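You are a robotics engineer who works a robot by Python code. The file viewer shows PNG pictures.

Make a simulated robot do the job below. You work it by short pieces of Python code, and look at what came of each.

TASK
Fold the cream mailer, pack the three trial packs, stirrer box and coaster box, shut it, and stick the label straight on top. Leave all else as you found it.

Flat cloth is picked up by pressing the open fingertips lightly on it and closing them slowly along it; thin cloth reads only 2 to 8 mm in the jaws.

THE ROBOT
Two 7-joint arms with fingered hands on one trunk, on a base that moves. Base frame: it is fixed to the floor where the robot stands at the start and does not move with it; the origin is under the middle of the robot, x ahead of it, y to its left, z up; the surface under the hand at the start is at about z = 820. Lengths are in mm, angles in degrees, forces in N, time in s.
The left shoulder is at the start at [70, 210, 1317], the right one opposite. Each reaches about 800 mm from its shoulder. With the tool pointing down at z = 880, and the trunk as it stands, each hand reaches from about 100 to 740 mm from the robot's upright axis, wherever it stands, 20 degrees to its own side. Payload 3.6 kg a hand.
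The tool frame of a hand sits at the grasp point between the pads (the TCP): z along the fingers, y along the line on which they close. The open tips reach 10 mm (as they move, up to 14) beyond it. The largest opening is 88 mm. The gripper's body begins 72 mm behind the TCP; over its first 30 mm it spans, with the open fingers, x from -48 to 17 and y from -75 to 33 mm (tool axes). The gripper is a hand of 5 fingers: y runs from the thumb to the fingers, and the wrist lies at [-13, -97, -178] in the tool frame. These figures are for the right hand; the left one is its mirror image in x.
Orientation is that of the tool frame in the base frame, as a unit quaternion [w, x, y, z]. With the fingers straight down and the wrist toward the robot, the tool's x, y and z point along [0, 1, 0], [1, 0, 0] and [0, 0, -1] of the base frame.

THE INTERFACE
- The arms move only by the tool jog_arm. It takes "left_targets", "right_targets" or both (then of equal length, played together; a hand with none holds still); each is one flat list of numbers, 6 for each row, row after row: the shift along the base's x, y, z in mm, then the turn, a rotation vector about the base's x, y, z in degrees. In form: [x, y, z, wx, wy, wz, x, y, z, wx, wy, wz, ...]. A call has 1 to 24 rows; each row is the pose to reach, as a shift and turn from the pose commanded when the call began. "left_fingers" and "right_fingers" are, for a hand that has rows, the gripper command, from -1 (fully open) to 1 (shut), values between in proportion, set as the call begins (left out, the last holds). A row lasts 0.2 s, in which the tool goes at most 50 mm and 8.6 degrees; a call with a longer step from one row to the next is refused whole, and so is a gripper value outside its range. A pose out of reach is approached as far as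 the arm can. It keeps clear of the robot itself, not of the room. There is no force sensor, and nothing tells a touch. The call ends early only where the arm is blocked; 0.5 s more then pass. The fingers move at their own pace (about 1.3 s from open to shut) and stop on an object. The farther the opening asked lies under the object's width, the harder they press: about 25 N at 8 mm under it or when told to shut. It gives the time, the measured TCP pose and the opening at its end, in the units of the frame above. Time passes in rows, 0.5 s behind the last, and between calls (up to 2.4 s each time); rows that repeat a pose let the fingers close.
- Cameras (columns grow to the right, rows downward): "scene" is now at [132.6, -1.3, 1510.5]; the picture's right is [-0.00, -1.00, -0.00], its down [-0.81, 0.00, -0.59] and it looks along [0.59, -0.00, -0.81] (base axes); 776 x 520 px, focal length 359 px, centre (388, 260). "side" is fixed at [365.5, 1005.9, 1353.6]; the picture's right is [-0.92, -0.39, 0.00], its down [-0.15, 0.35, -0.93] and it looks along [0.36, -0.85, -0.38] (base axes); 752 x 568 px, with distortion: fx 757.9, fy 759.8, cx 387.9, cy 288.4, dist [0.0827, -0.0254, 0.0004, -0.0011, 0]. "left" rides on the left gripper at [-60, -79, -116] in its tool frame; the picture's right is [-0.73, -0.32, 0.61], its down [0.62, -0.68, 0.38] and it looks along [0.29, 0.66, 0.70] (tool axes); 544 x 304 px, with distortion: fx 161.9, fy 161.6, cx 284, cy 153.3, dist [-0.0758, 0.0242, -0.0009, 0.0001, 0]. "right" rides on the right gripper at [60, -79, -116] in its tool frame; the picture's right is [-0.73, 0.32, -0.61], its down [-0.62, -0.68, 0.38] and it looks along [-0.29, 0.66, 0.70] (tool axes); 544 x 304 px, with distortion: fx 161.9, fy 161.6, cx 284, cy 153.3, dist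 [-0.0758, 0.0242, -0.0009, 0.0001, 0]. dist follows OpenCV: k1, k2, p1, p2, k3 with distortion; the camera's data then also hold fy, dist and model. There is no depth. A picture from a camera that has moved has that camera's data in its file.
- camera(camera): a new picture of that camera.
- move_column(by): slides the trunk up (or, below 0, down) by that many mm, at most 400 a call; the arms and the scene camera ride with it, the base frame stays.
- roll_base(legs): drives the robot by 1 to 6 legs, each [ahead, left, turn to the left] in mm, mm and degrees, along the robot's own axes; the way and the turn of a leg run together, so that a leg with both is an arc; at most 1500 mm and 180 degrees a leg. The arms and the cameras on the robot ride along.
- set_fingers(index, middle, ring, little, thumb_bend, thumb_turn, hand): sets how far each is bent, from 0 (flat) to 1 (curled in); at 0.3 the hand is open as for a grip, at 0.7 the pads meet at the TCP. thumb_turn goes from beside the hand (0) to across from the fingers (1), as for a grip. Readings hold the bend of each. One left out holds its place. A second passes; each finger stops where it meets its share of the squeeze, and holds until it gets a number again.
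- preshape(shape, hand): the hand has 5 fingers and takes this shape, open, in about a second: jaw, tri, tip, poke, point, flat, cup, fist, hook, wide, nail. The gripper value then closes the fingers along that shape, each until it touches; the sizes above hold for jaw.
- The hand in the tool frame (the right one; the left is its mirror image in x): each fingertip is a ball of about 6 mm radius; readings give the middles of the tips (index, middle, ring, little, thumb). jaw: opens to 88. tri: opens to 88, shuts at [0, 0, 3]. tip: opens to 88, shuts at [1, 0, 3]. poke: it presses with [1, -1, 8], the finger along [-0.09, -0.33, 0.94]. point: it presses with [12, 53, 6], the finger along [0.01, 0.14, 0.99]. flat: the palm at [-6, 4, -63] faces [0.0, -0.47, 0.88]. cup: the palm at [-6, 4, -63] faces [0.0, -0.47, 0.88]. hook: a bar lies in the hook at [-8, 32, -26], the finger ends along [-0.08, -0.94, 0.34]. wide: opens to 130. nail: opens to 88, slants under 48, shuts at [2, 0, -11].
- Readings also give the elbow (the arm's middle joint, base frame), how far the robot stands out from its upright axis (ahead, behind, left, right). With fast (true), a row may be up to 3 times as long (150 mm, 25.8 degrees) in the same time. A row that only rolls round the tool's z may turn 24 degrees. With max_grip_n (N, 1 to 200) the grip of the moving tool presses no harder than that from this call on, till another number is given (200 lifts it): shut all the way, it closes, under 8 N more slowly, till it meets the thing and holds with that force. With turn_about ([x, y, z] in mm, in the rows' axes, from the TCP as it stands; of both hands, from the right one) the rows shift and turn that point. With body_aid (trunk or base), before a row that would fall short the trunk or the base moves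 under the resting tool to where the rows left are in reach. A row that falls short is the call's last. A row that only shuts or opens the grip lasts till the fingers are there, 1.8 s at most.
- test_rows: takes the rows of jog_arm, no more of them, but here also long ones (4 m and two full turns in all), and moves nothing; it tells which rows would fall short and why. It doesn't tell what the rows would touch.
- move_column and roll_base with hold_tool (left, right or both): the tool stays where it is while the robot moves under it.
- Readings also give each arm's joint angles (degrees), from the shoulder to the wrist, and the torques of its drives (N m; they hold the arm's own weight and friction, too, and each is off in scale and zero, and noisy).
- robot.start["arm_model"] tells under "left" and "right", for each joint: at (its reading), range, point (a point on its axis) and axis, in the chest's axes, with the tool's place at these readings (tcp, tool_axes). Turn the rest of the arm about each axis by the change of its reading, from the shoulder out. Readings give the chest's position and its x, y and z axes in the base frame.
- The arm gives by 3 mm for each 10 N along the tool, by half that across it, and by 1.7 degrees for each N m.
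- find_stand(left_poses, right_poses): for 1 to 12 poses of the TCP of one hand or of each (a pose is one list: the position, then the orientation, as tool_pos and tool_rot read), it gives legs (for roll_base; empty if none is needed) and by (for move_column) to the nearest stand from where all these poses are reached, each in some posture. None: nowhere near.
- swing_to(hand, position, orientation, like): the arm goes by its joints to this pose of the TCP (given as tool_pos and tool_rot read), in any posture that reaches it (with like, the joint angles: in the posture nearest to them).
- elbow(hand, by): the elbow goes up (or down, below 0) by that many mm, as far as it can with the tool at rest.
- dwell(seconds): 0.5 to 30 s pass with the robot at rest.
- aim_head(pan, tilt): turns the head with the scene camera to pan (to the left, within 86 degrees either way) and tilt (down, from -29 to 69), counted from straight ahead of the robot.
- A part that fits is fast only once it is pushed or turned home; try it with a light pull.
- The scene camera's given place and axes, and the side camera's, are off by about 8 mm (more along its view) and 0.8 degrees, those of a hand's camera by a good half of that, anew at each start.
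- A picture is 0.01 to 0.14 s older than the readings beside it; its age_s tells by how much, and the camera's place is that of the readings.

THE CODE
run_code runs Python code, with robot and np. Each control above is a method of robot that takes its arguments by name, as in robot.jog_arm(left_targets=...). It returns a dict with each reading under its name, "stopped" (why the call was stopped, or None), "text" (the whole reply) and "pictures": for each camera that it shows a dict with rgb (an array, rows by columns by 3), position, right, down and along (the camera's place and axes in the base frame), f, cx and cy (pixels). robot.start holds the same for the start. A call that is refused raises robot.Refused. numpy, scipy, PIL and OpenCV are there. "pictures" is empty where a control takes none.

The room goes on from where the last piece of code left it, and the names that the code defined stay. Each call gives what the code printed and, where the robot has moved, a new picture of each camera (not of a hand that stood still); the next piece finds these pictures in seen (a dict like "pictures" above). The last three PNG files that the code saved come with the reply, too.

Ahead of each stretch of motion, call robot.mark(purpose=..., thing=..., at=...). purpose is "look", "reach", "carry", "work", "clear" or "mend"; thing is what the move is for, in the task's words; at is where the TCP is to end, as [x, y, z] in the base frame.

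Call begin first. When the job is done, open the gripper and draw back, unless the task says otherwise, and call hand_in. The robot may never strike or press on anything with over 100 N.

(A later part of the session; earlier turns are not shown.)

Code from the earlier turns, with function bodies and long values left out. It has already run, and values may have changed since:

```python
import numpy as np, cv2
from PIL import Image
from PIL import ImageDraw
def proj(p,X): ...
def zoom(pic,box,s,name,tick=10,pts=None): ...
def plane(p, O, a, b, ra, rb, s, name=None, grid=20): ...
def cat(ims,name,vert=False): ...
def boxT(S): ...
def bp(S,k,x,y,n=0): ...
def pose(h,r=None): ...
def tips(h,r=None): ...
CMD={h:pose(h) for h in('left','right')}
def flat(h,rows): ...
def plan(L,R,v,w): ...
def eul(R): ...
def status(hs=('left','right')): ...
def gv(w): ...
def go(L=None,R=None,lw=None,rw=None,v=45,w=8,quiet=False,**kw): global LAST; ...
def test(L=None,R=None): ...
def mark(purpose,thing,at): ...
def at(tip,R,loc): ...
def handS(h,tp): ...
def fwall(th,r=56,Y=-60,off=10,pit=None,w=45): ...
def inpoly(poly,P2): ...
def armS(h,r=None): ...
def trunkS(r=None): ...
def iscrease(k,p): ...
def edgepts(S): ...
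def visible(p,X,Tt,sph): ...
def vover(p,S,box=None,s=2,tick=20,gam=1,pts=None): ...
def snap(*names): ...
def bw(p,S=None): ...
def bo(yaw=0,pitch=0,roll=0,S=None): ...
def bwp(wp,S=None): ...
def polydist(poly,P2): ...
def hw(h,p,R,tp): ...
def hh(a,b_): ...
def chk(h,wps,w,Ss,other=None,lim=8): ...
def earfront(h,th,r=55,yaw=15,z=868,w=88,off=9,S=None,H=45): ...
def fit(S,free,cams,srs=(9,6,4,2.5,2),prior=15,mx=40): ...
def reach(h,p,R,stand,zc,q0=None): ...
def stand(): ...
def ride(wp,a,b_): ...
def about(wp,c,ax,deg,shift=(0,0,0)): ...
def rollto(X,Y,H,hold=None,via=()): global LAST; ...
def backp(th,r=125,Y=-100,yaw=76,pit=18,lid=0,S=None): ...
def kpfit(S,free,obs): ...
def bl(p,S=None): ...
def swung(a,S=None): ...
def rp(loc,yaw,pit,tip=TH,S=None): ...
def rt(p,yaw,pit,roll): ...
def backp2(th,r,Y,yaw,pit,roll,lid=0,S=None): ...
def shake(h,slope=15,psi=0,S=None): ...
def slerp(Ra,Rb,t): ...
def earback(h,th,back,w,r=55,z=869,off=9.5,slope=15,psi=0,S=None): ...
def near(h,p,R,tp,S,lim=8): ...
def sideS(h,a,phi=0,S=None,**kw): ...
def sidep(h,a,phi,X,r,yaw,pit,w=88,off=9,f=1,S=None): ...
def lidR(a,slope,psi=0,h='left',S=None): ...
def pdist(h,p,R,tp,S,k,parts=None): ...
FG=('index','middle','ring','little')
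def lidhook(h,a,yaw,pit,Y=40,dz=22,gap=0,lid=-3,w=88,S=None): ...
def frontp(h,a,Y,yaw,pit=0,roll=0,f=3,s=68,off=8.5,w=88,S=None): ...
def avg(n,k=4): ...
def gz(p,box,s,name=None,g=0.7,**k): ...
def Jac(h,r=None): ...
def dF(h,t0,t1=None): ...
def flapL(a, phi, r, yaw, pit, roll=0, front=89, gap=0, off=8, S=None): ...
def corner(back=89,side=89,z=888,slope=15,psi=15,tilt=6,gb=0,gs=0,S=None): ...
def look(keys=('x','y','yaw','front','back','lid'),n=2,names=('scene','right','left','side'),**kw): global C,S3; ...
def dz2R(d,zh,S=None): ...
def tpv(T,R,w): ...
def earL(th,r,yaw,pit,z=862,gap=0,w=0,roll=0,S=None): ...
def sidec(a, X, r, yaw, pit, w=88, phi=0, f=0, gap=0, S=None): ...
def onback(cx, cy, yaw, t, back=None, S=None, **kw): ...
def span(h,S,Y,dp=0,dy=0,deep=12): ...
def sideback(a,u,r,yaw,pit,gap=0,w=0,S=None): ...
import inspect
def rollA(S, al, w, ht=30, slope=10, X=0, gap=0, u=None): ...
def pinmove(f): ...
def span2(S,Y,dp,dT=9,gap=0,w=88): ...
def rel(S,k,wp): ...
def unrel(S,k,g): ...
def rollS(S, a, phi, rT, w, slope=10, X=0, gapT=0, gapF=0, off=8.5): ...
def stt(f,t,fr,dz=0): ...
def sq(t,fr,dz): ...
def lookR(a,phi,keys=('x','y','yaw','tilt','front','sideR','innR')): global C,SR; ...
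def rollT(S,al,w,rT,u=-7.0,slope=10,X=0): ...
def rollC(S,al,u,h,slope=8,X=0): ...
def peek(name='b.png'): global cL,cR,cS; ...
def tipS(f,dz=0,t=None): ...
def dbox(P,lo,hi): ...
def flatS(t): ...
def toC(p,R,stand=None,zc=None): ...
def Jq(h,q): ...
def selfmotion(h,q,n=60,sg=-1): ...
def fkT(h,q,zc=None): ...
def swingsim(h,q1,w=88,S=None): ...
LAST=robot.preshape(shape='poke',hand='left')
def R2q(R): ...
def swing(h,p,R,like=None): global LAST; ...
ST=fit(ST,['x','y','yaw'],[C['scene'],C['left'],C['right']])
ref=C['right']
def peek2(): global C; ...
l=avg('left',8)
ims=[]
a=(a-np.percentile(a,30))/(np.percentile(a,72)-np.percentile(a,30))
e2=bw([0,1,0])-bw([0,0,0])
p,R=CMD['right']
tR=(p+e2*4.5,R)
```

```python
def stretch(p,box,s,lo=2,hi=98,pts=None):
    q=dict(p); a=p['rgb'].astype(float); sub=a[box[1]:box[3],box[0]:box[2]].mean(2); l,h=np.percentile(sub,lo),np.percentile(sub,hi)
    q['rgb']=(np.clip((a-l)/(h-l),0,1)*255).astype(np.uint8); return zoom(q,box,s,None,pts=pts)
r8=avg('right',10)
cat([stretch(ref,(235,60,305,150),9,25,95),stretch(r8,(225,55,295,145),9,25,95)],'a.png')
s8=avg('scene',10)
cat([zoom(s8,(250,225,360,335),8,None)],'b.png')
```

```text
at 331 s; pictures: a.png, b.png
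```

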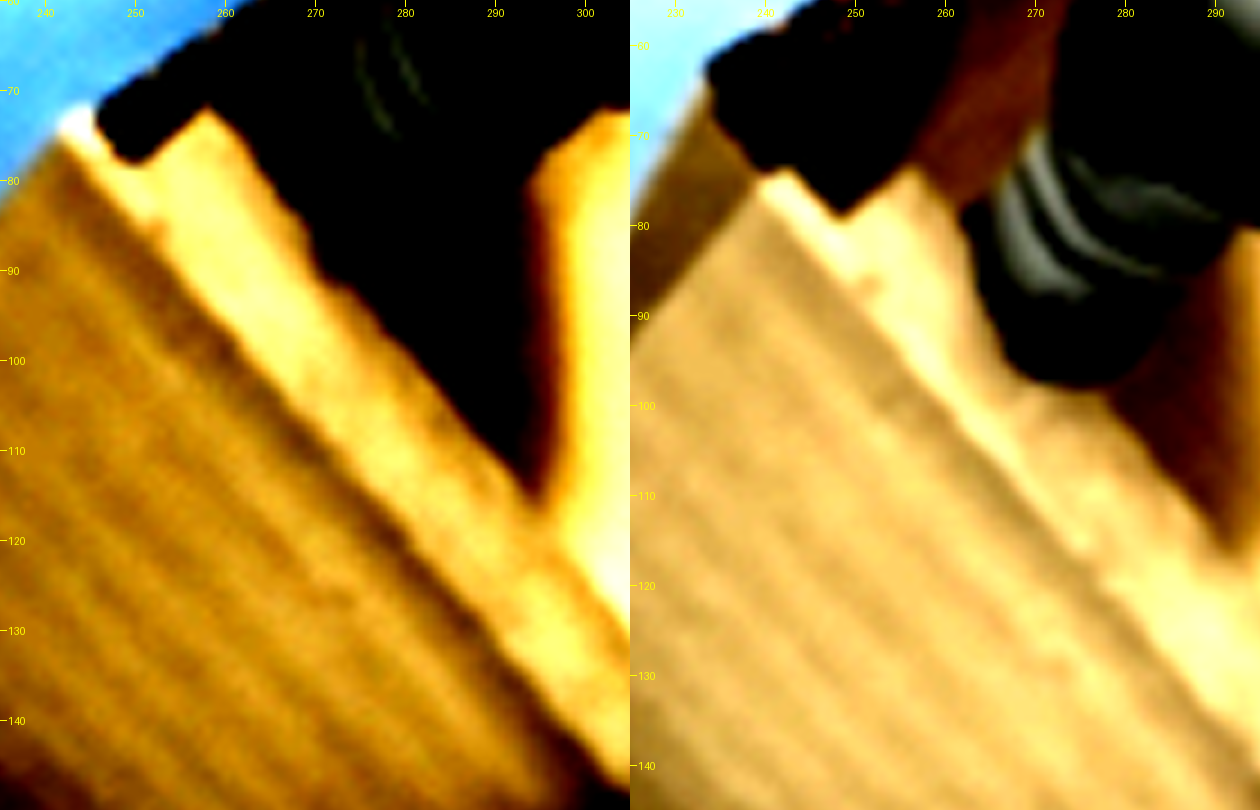

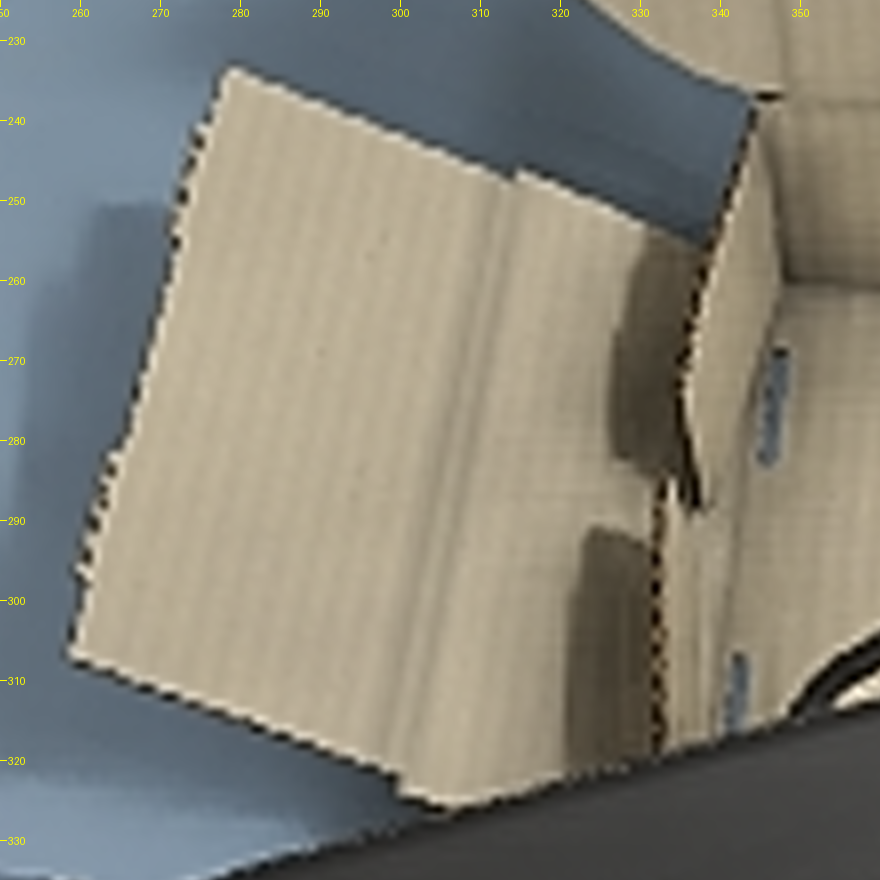

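```python
tR=(p+e2*2.5,R)
go(R=[tR]*4,rw=0,max_grip_n=14)
peek2()
```

```text
right p [  27.7 -213.7  845.2] ypr [99.9 -3.2 -7.4] err [ 2.5 -0.6 -1.1] [ 0.3 -0.1  0.6] w 20.6 q [74, 55, -125, 94, -60, 15, 102]
tip [ -72.6 -123.9  908.3] [-1.6  0.3  2. ] F [ -0.5  -0.5 -13.4]
gap [23.2 24.5 24. ] [   0.1 -133.2  844.5] 20.6
at 333 s; pictures: scene, right, side, c.png
```

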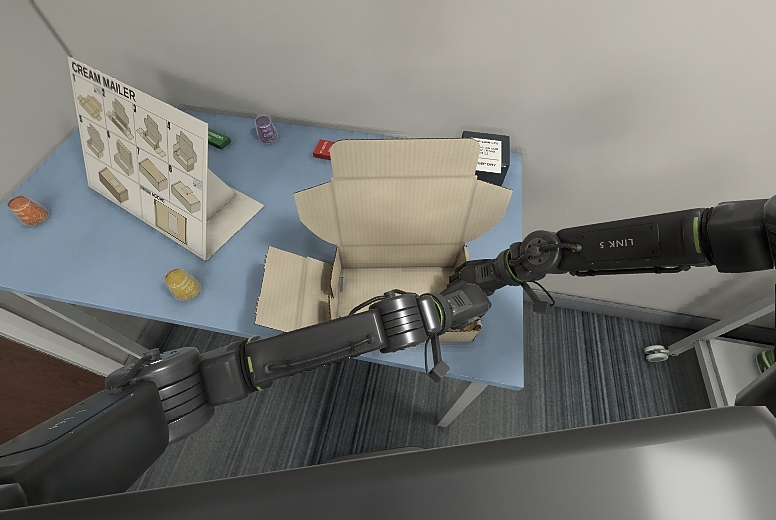

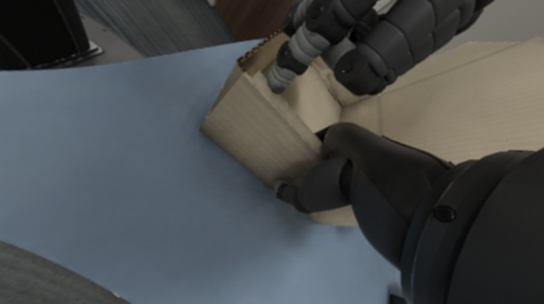

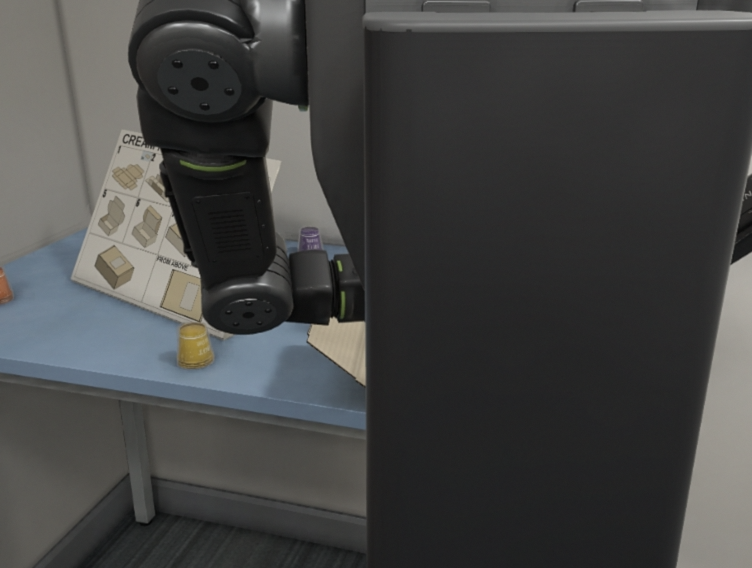

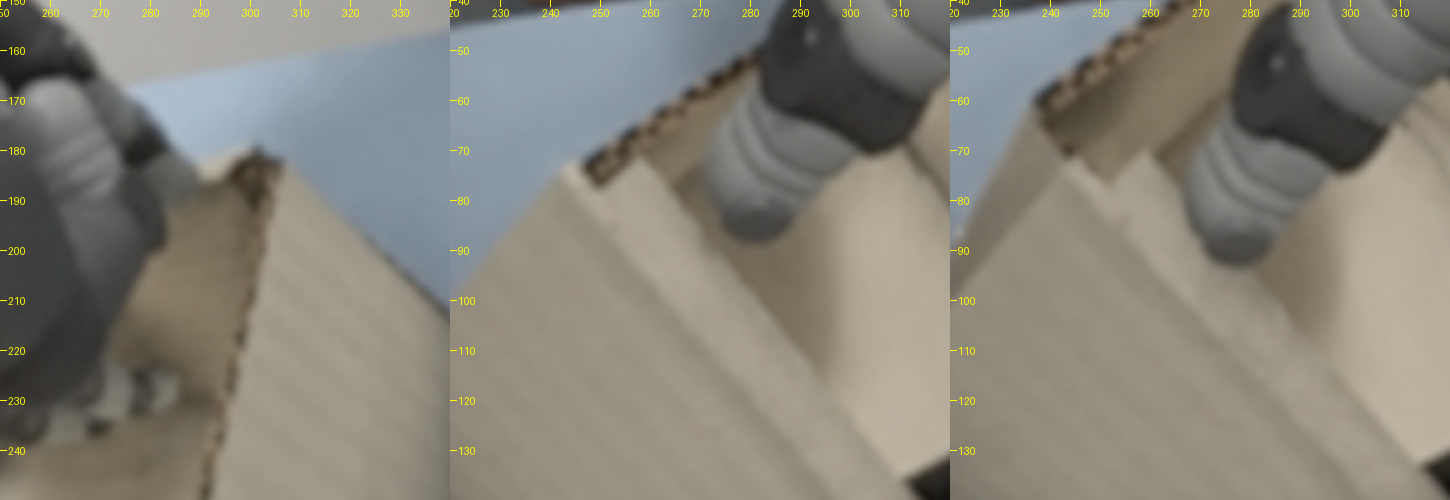

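```python
C={k:avg(k,3) for k in('scene','left','right')}
ST=fit({**ST,'yaw':12.5,'x':4,'y':-77,'front':84,'back':85},['x','y','yaw','front','back','sideL'],[C['scene'],C['left'],C['right']]); print(ST)
l=avg('left',10)
Q={**ST,'stripR':88,'innR':90}
pts=np.r_[[bp(Q,'innR',x,-293,-1.2) for x in np.linspace(-81,30,12)],tips('right')[:3],tips('left')[:1]]
cat([gz(l,(255,175,310,260),9,None,g=0.55,pts=pts),stretch(l,(260,205,305,255),14,15,85)],'b.png')
print(np.array([bl(x) for x in tips('right')]).round(1),bl(tips('left')[0]))
```

```text
{'x': -2.6, 'y': -76.5, 'yaw': 12.1, 'front': 86.5, 'feL': 82, 'feR': 90, 'back': 85.2, 'lid': -2.4, 'beR': 90, 'sideR': 90, 'stripR': 90.0, 'innR': 90.0, 'beL': 83, 'tilt': 0, 'z': 0, 'roll': 0, 'sideL': 39.1, 'innL': -0.2}
[[  -2.9 -116.8  839.5]
 [  11.  -116.6  842. ]
 [  24.7 -118.2  847.1]
 [  36.  -117.5  858.4]
 [   0.  -140.4  844.5]] [ -71.78 -125.52  908.26]
at 333 s; pictures: b.png
```

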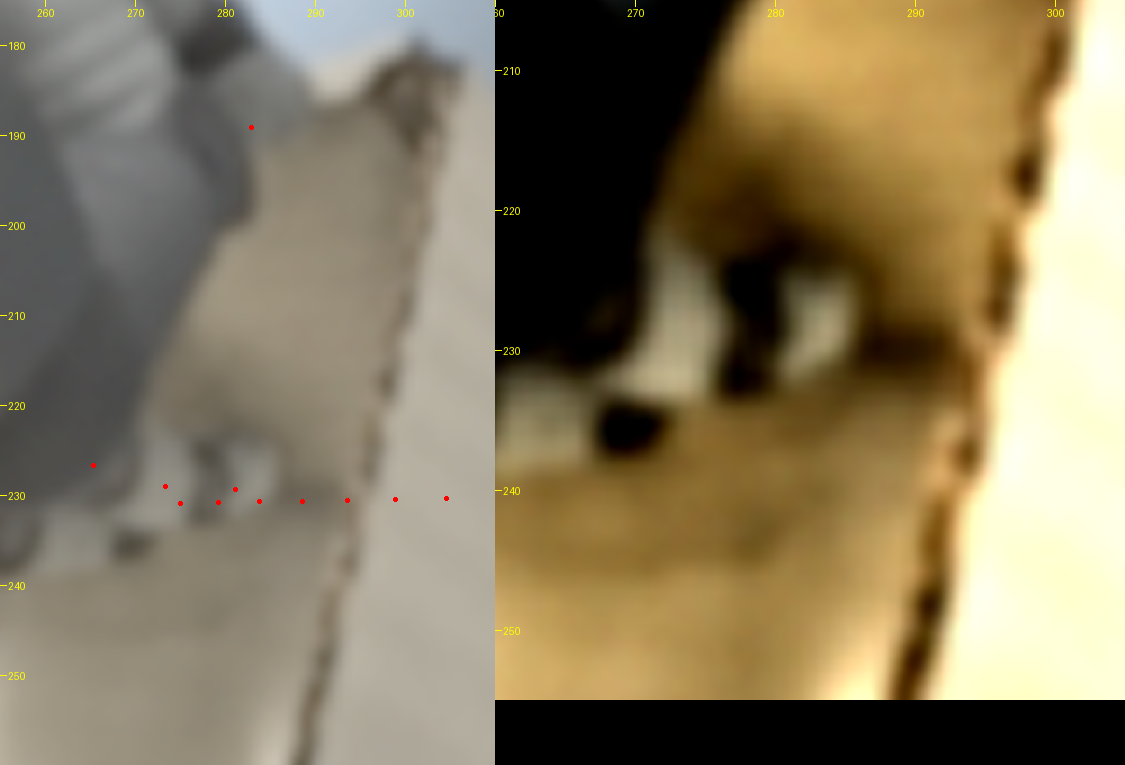

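```python
go(R=[tR]*3,rw=0,max_grip_n=16)
peek2()
l=avg('left',10); stretch(l,(260,205,305,255),14,15,85).save('b.png')
```

```text
right p [  26.1 -213.1  845.5] ypr [99.9 -3.3 -7.5] err [ 1.  -0.  -0.8] [ 0.2 -0.2  0.6] w 13.1 q [74, 55, -125, 94, -60, 16, 102]
tip [ -72.5 -128.2  905.9] [-2.1  1.2  3.1] F [  2.1  -2.1 -13.2]
gap [17.6 18.7 18.8] [  -0.9 -137.8  844.8] 13.1
at 334 s; pictures: scene, right, side, c.png, b.png
```

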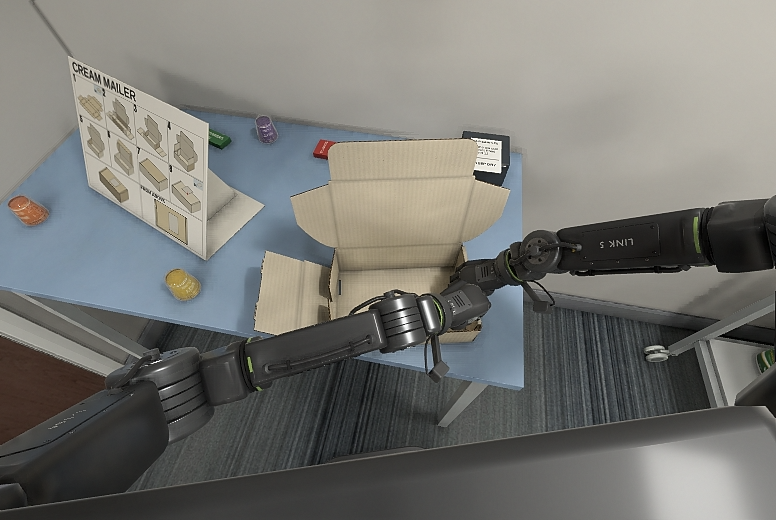

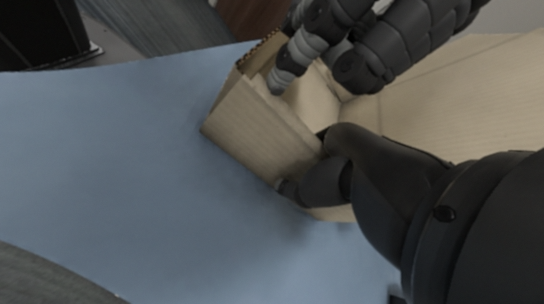

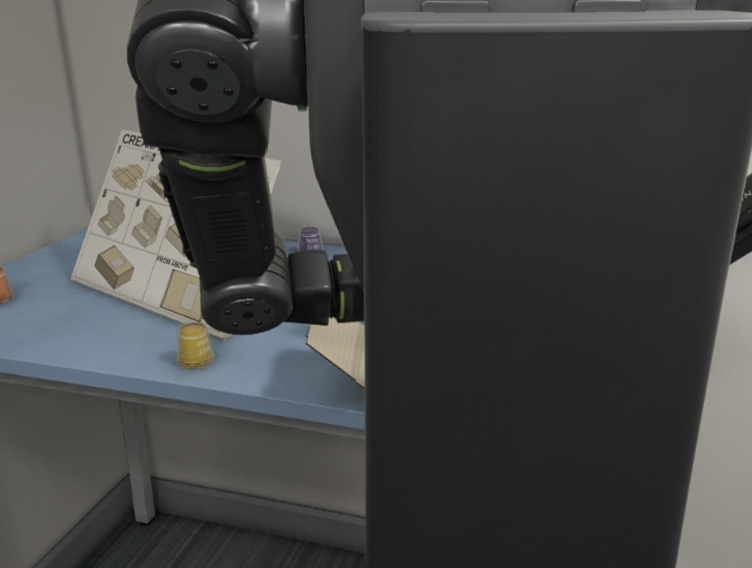

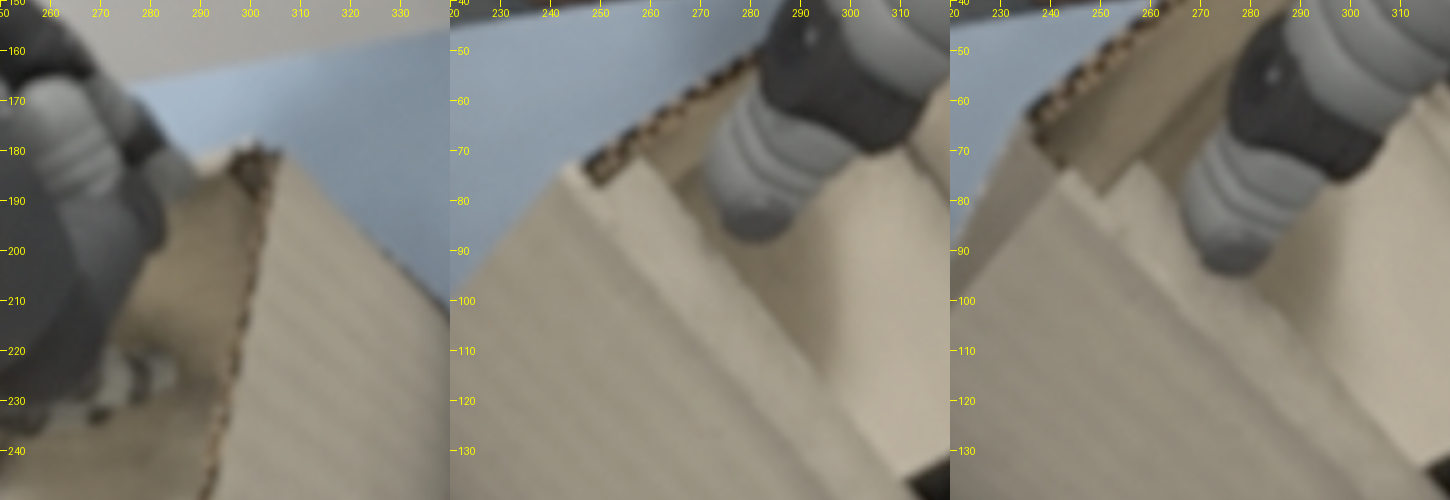

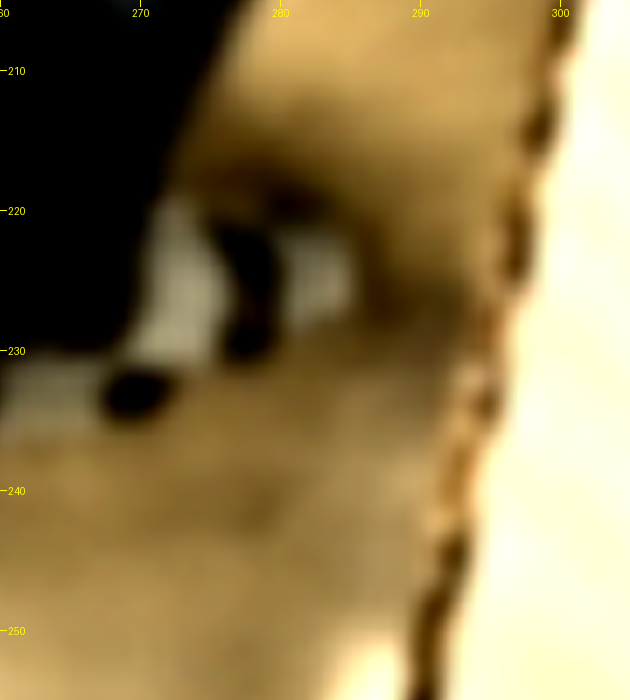

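```python
go(R=[tR],rw=40)
peek2()
C={k:avg(k,3) for k in('scene','left','right')}
ST=fit(ST,['x','y','yaw','front','back','sideL'],[C['scene'],C['left'],C['right']]); print(ST)
l=avg('left',10)
Q={**ST,'stripR':88,'innR':92}
pts=np.r_[[bp(Q,'innR',x,-293,-1.2) for x in np.linspace(-81,30,12)],tips('right')[:3],tips('left')[:1]]
cat([gz(l,(255,175,310,260),9,None,g=0.55,pts=pts),stretch(l,(260,205,305,255),14,15,85)],'b.png')
```

```text
right p [  25.8 -212.6  845.7] ypr [99.9 -3.4 -7.5] err [ 0.6  0.4 -0.6] [ 0.1 -0.2  0.6] w 41.0 q [74, 55, -125, 94, -60, 16, 103]
tip [ -71.6 -128.1  906.9] [-1.6  2.9  3.4] F [  4.   -1.5 -12.1]
gap [52.8 52.6 52.7] [  -1.5 -165.9  844.9] 41.0
{'x': -5.6, 'y': -74.9, 'yaw': 12.6, 'front': 85.3, 'feL': 82, 'feR': 90, 'back': 84.6, 'lid': -2.4, 'beR': 90, 'sideR': 90, 'stripR': 90.0, 'innR': 90.0, 'beL': 83, 'tilt': 0, 'z': 0, 'roll': 0, 'sideL': 37.8, 'innL': -0.2}
at 336 s; pictures: scene, right, side, c.png, b.png
```

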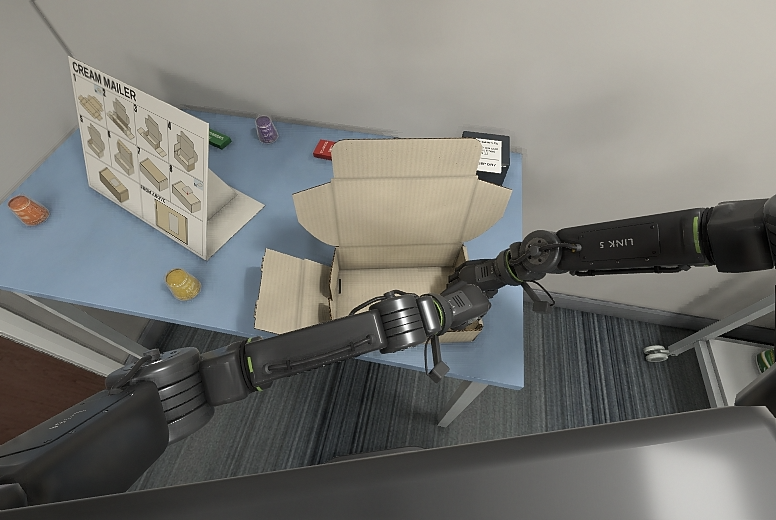

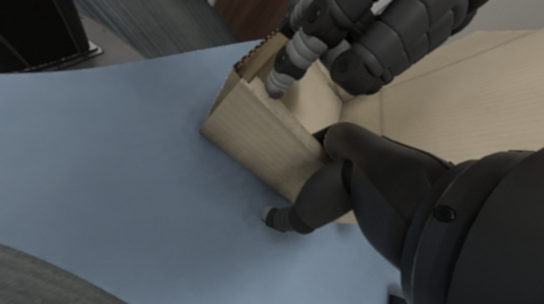

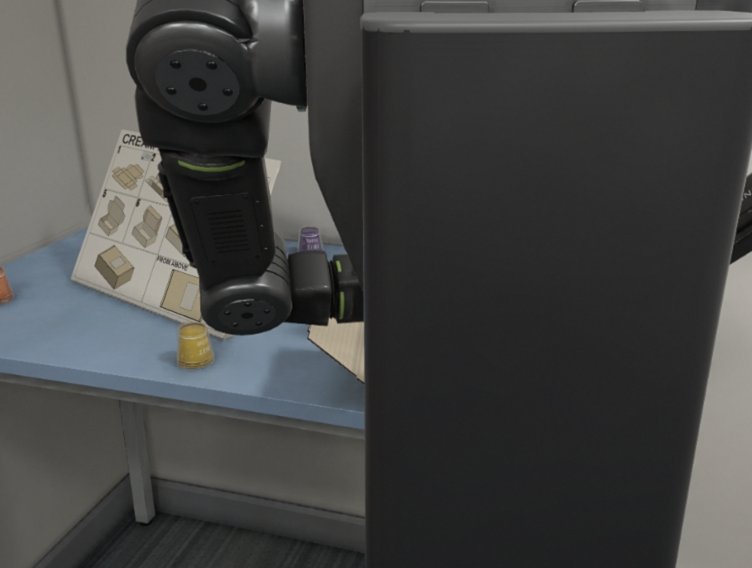

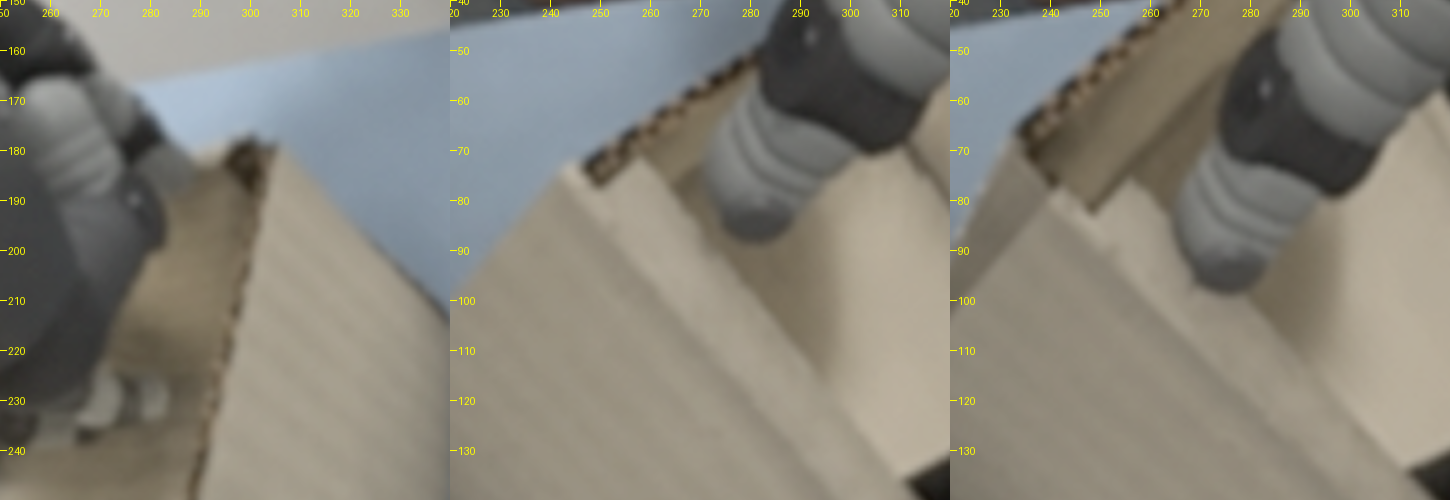

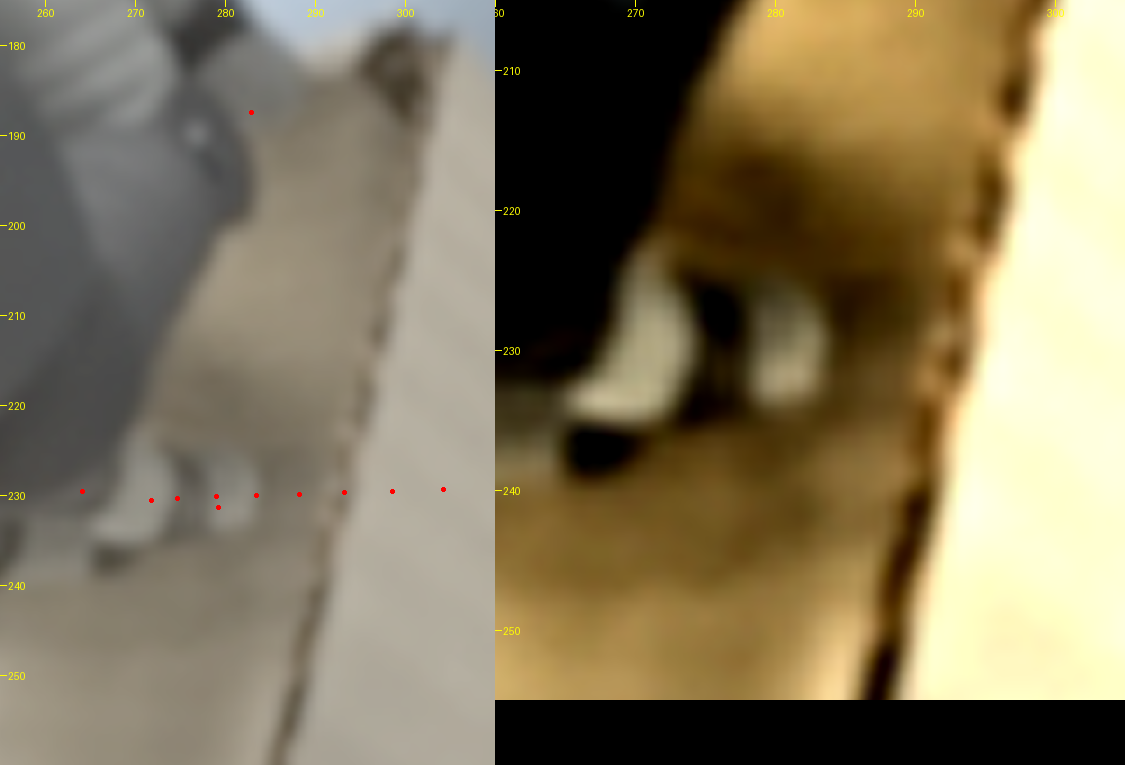

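```python
Sr=fit({**ST,'roll':4,'z':9},['x','y','z','yaw','roll','tilt','front','back','sideL'],[C['scene'],C['left'],C['right']]); print(Sr)
p,R=CMD['left']
mark('clear','cream mailer, right side roll',p+[0,0,25])
go(L=[(p+e2*2+[0,0,6],R,3),(p+e2*3+[0,0,12],R,3),(p+e2*6+[0,0,22],R,10)])
C={k:avg(k,3) for k in('scene','left','right')}
ST=fit({**ST,'x':4,'y':-80},['x','y','yaw','front','back','sideL'],[C['scene'],C['left'],C['right']]); print(ST)
l=avg('left',10)
Q={**ST,'stripR':88,'innR':92}
pts=np.r_[[bp(Q,'innR',x,-293,-1.2) for x in np.linspace(-81,30,12)],tips('right')[:3],tips('left')[:1]]
cat([gz(l,(255,175,320,260),9,None,g=0.55,pts=pts),stretch(l,(260,205,315,255),14,15,85)],'b.png')
print(np.array([bl(x) for x in tips('right')]).round(1))
vover(C['scene'],ST,(220,100,560,400),3).save('a.png')
```

```text
{'x': -8.1, 'y': -76.0, 'yaw': 14.0, 'front': 85.9, 'feL': 82, 'feR': 90, 'back': 85.4, 'lid': -2.4, 'beR': 90, 'sideR': 90, 'stripR': 90.0, 'innR': 90.0, 'beL': 83, 'tilt': -0.2, 'z': 8.1, 'roll': 1.2, 'sideL': 39.7, 'innL': -0.2}
left p [ -46.1 -207.   924. ] ypr [-50.1  21.5   0.1] err [-1.   0.9  0.1] [ 0.4  0.2 -0. ] w 0.0 q [34, 9, -82, 96, 16, -36, 22]
{'x': -2.2, 'y': -94.8, 'yaw': 15.3, 'front': 84.6, 'feL': 82, 'feR': 90, 'back': 84.4, 'lid': -2.4, 'beR': 90, 'sideR': 90, 'stripR': 90.0, 'innR': 90.0, 'beL': 83, 'tilt': 0, 'z': 0, 'roll': 0, 'sideL': 38.7, 'innL': -0.2}
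[[  -5.1  -95.8  840.4]
 [   8.5  -96.8  842.8]
 [  21.7  -97.4  846.7]
 [  33.5  -96.5  859.2]
 [  -5.9 -148.7  845. ]]
at 338 s; pictures: scene, left, side, b.png, a.png
```

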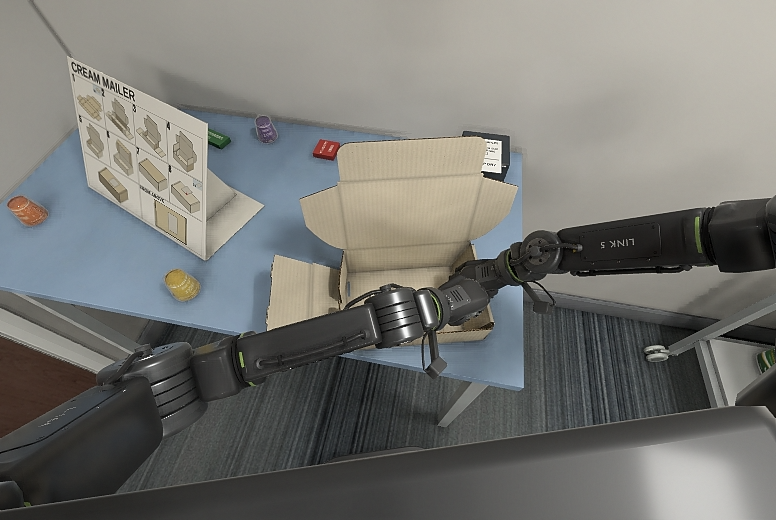

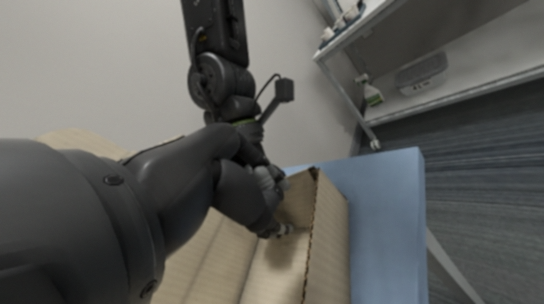

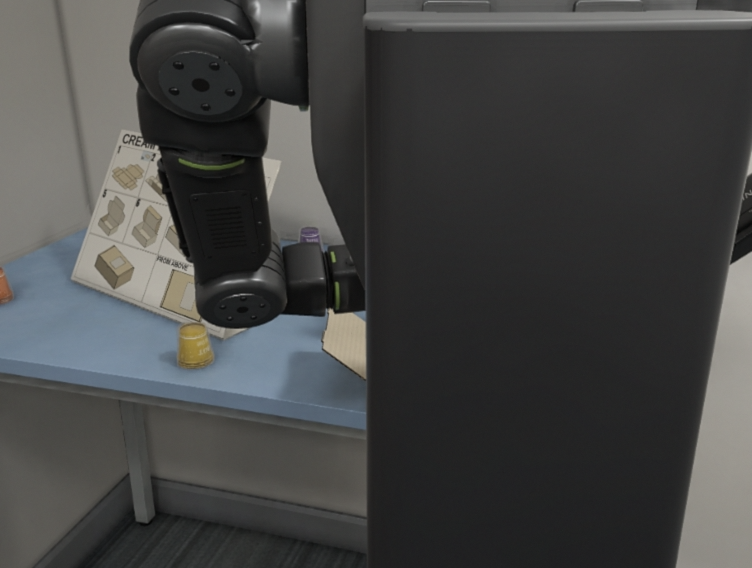

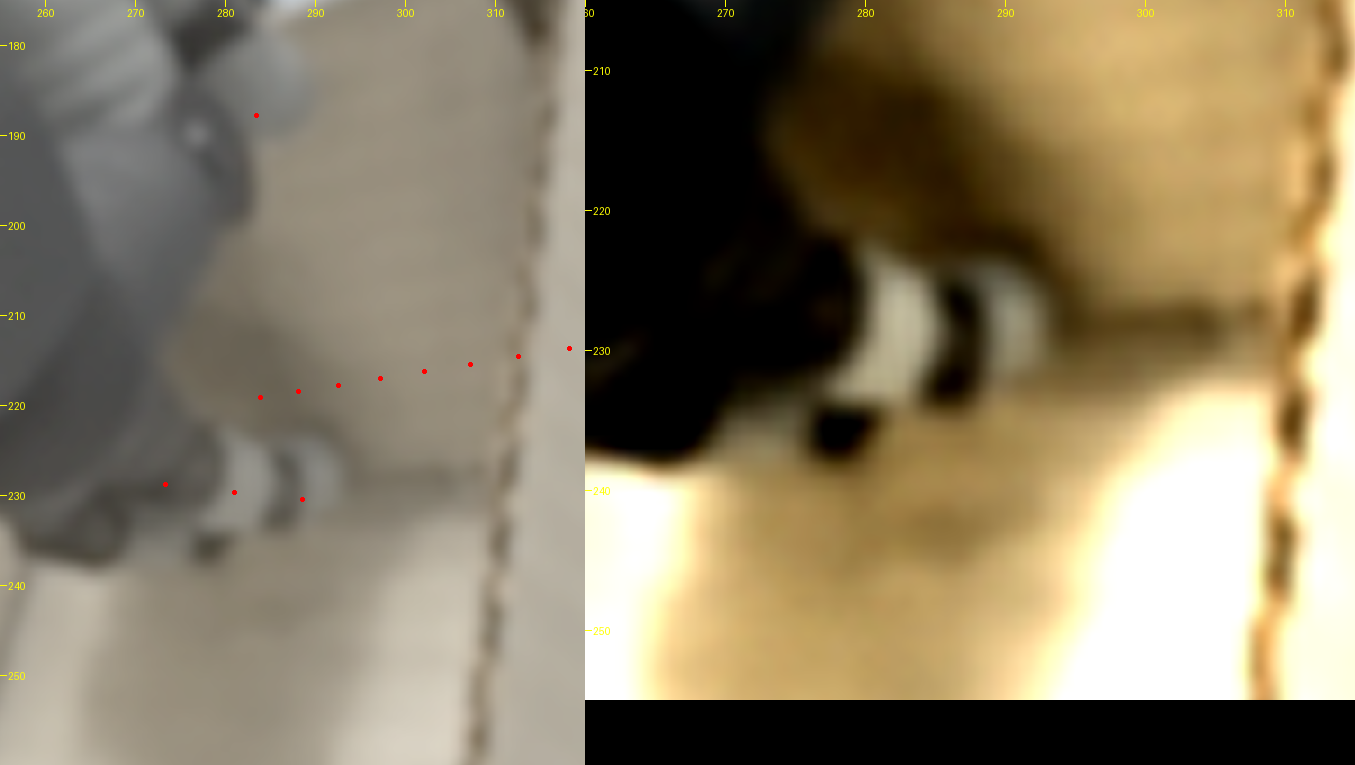

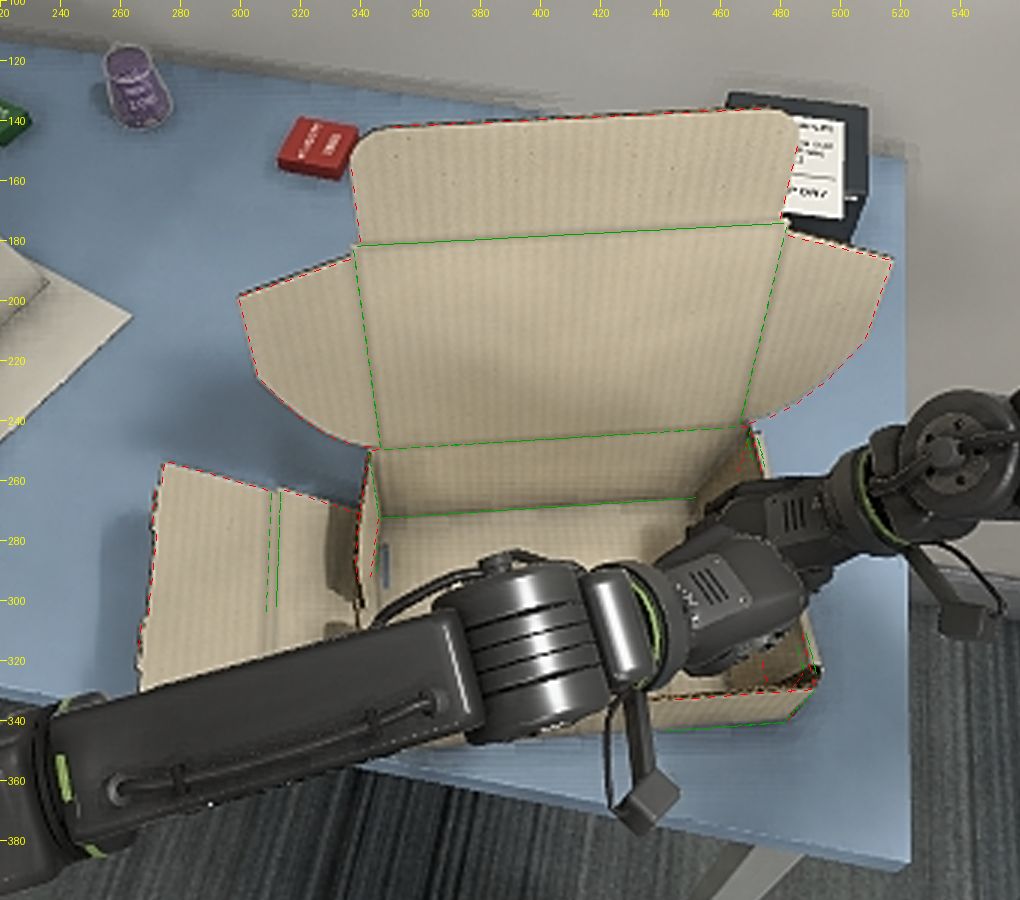

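```python
ims=[]
for phi in(170,163,157):
    Q={**ST,'stripR':85,'innR':phi-85,'sideR':89}
    pts=np.r_[[bp(Q,'innR',x,-293,-1.2) for x in np.linspace(-81,30,12)],[bp(Q,'innR',x,-296,-1.2) for x in(-60,-32)],tips('right')[:3],tips('left')[:1],[bp(Q,'stripR',-84,-217,-1.2),bp(Q,'front',-165,-130,0),bp(Q,'front',-165,-15,0)]]
    ims.append(gz(l,(265,160,325,260),8,None,g=0.55,pts=pts))
    print(phi,pdist('right',*pose('right'),LAST['right_fingertips'],Q,'innR',FG).round(1),pdist('right',*pose('right'),LAST['right_fingertips'],Q,'stripR').round(1))
cat(ims,'b.png')
r8=avg('right',6); cat([vover(r8,ST,(170,40,370,260),3.5),gz(r8,(170,40,370,260),3.5,None)],'a.png')
```

```text
170 11.2 0.9
163 3.5 0.9
157 -3.3 0.9
at 338 s; pictures: b.png, a.png
```

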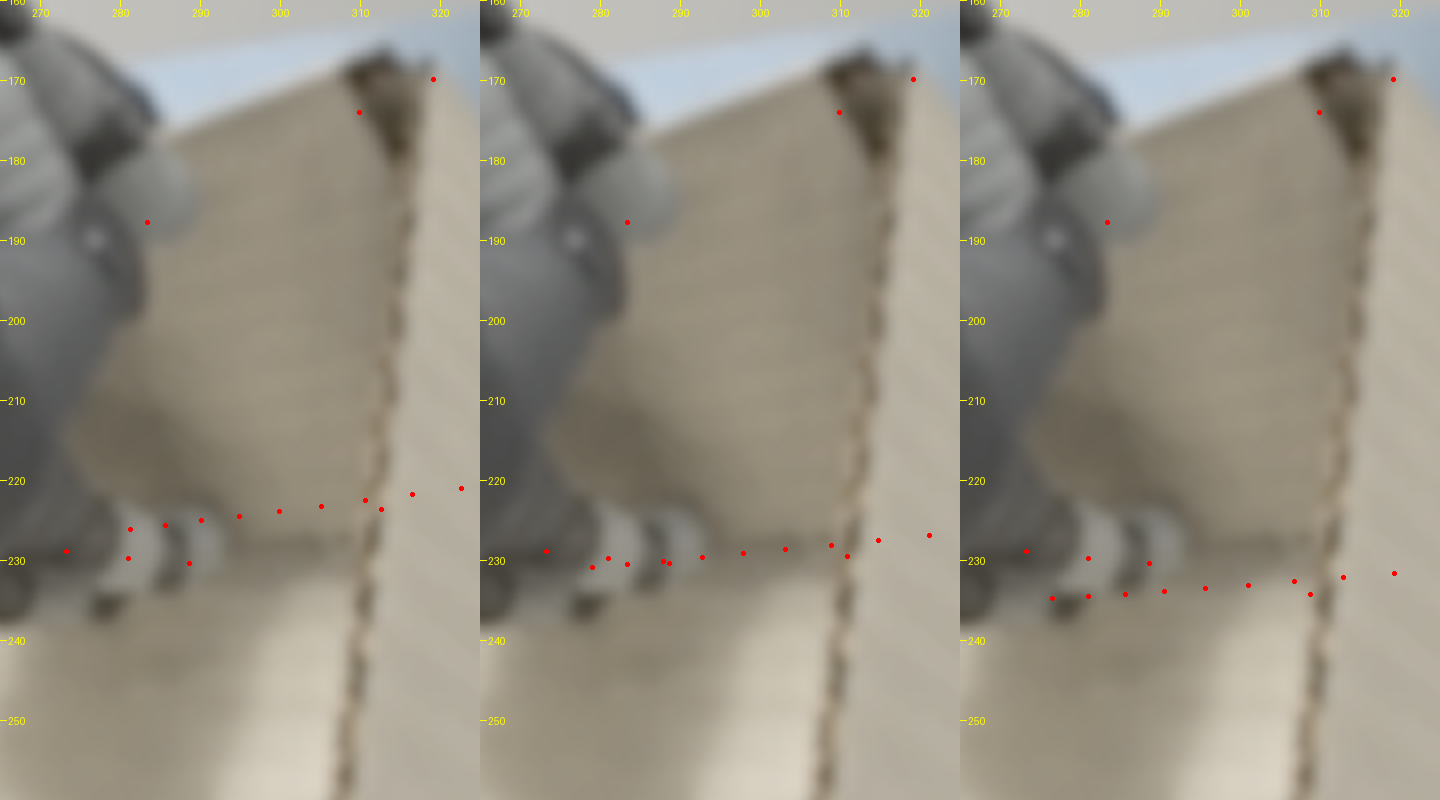

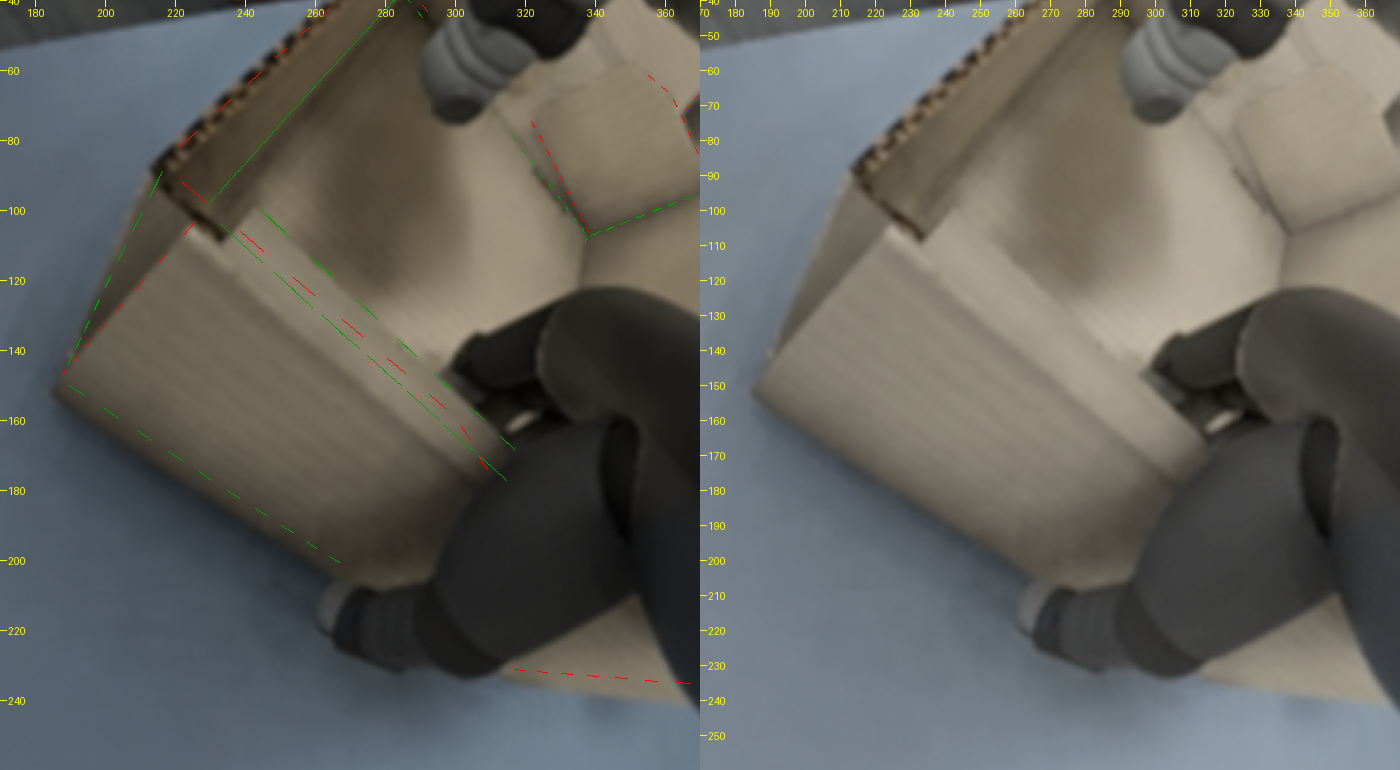

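```python
print(bl(l['position']),bl(r8['position']))
def prof(Q,X,t=1.25):
    return [bp(Q,'sideR',X,-200,-t),bp(Q,'sideR',X,-210,-t),bp(Q,'stripR',X,-210,-t),bp(Q,'stripR',X,-217,-t),bp(Q,'innR',X,-217,-t),bp(Q,'innR',X,-227,-t)]
def drawprof(p,box,s,Q,off=(0,0),lo=10,hi=97):
    I=stretch(p,box,s,lo,hi); d=ImageDraw.Draw(I)
    for X in(-84,-60,-35):
        uv=(proj(p,np.array(prof(Q,X)))+off-box[:2])*s; d.line([tuple(x) for x in uv],fill=(255,0,0))
    return I
ims=[drawprof(l,(280,155,325,195),11,{**ST,'stripR':a,'innR':161-a,'sideR':89},(0,-2.5)) for a in(90,72,55)]
ims2=[drawprof(r8,(210,85,285,150),6.6,{**ST,'stripR':a,'innR':161-a,'sideR':89},(0,0)) for a in(90,72,55)]
cat(ims,'a.png'); cat(ims2,'b.png')
```

```text
[-178.99  -19.5  1005.18] [ -87.35 -184.9   959.63]
at 338 s; pictures: a.png, b.png
```

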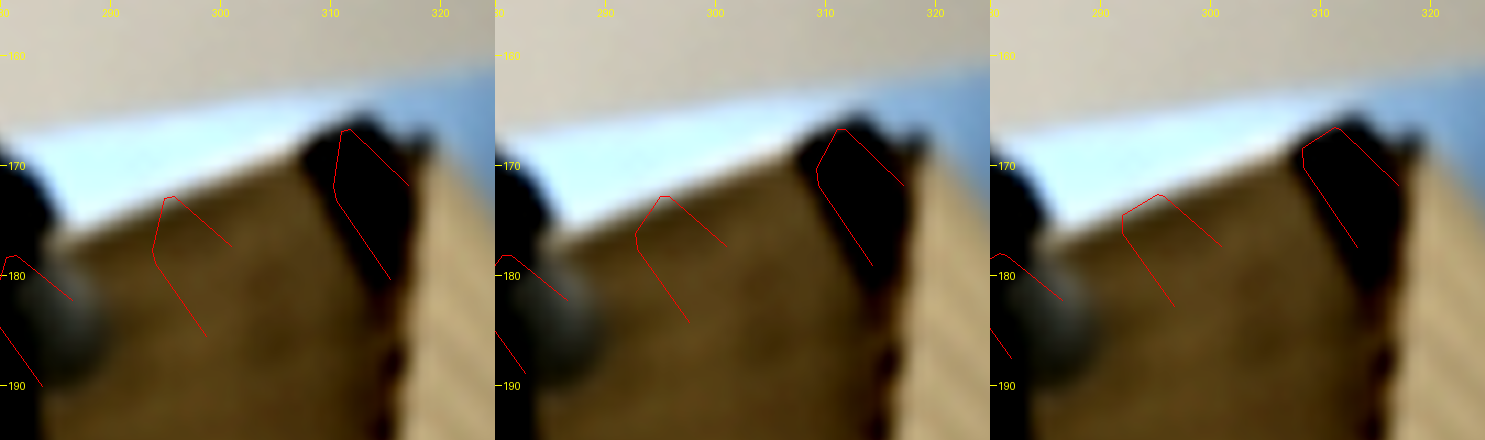

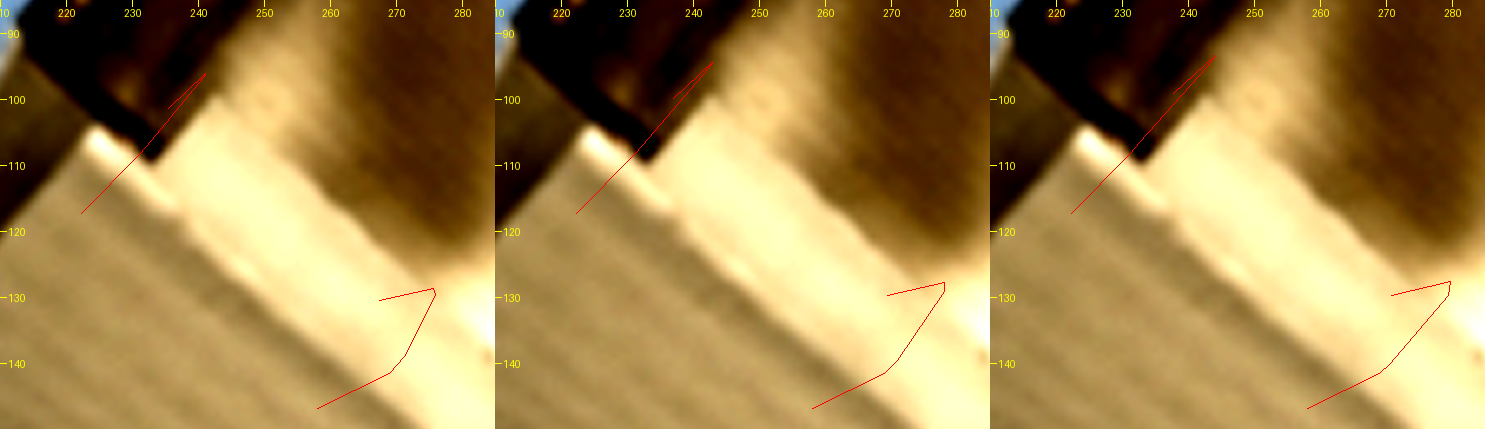

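```python
S2=fit(ST,['x','y','yaw','back','beL','front','feL'],[C['scene'],r8,l]); print(S2)
Rk,t=boxT(S2)['beL']
O=bp(S2,'beL',87,130,0); a=Rk[:,1]; b=-Rk[:,0]
I1=plane(r8,O,a,b,(-15,95),(-95,10),7,None,grid=10)
Rk2,t2=boxT(S2)['feL']; O2=bp(S2,'feL',-87,130,0)
cat([I1,gz(r8,(300,20,400,120),7,None)],'a.png')
# the flat blank at the start
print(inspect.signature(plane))
```

```text
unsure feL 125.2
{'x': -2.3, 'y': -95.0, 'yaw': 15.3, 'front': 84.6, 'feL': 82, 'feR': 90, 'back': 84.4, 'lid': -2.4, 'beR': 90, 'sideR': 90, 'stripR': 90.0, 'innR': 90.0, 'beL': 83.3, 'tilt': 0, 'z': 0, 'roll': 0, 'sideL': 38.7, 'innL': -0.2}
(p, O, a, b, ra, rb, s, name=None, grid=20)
at 338 s; pictures: a.png
```

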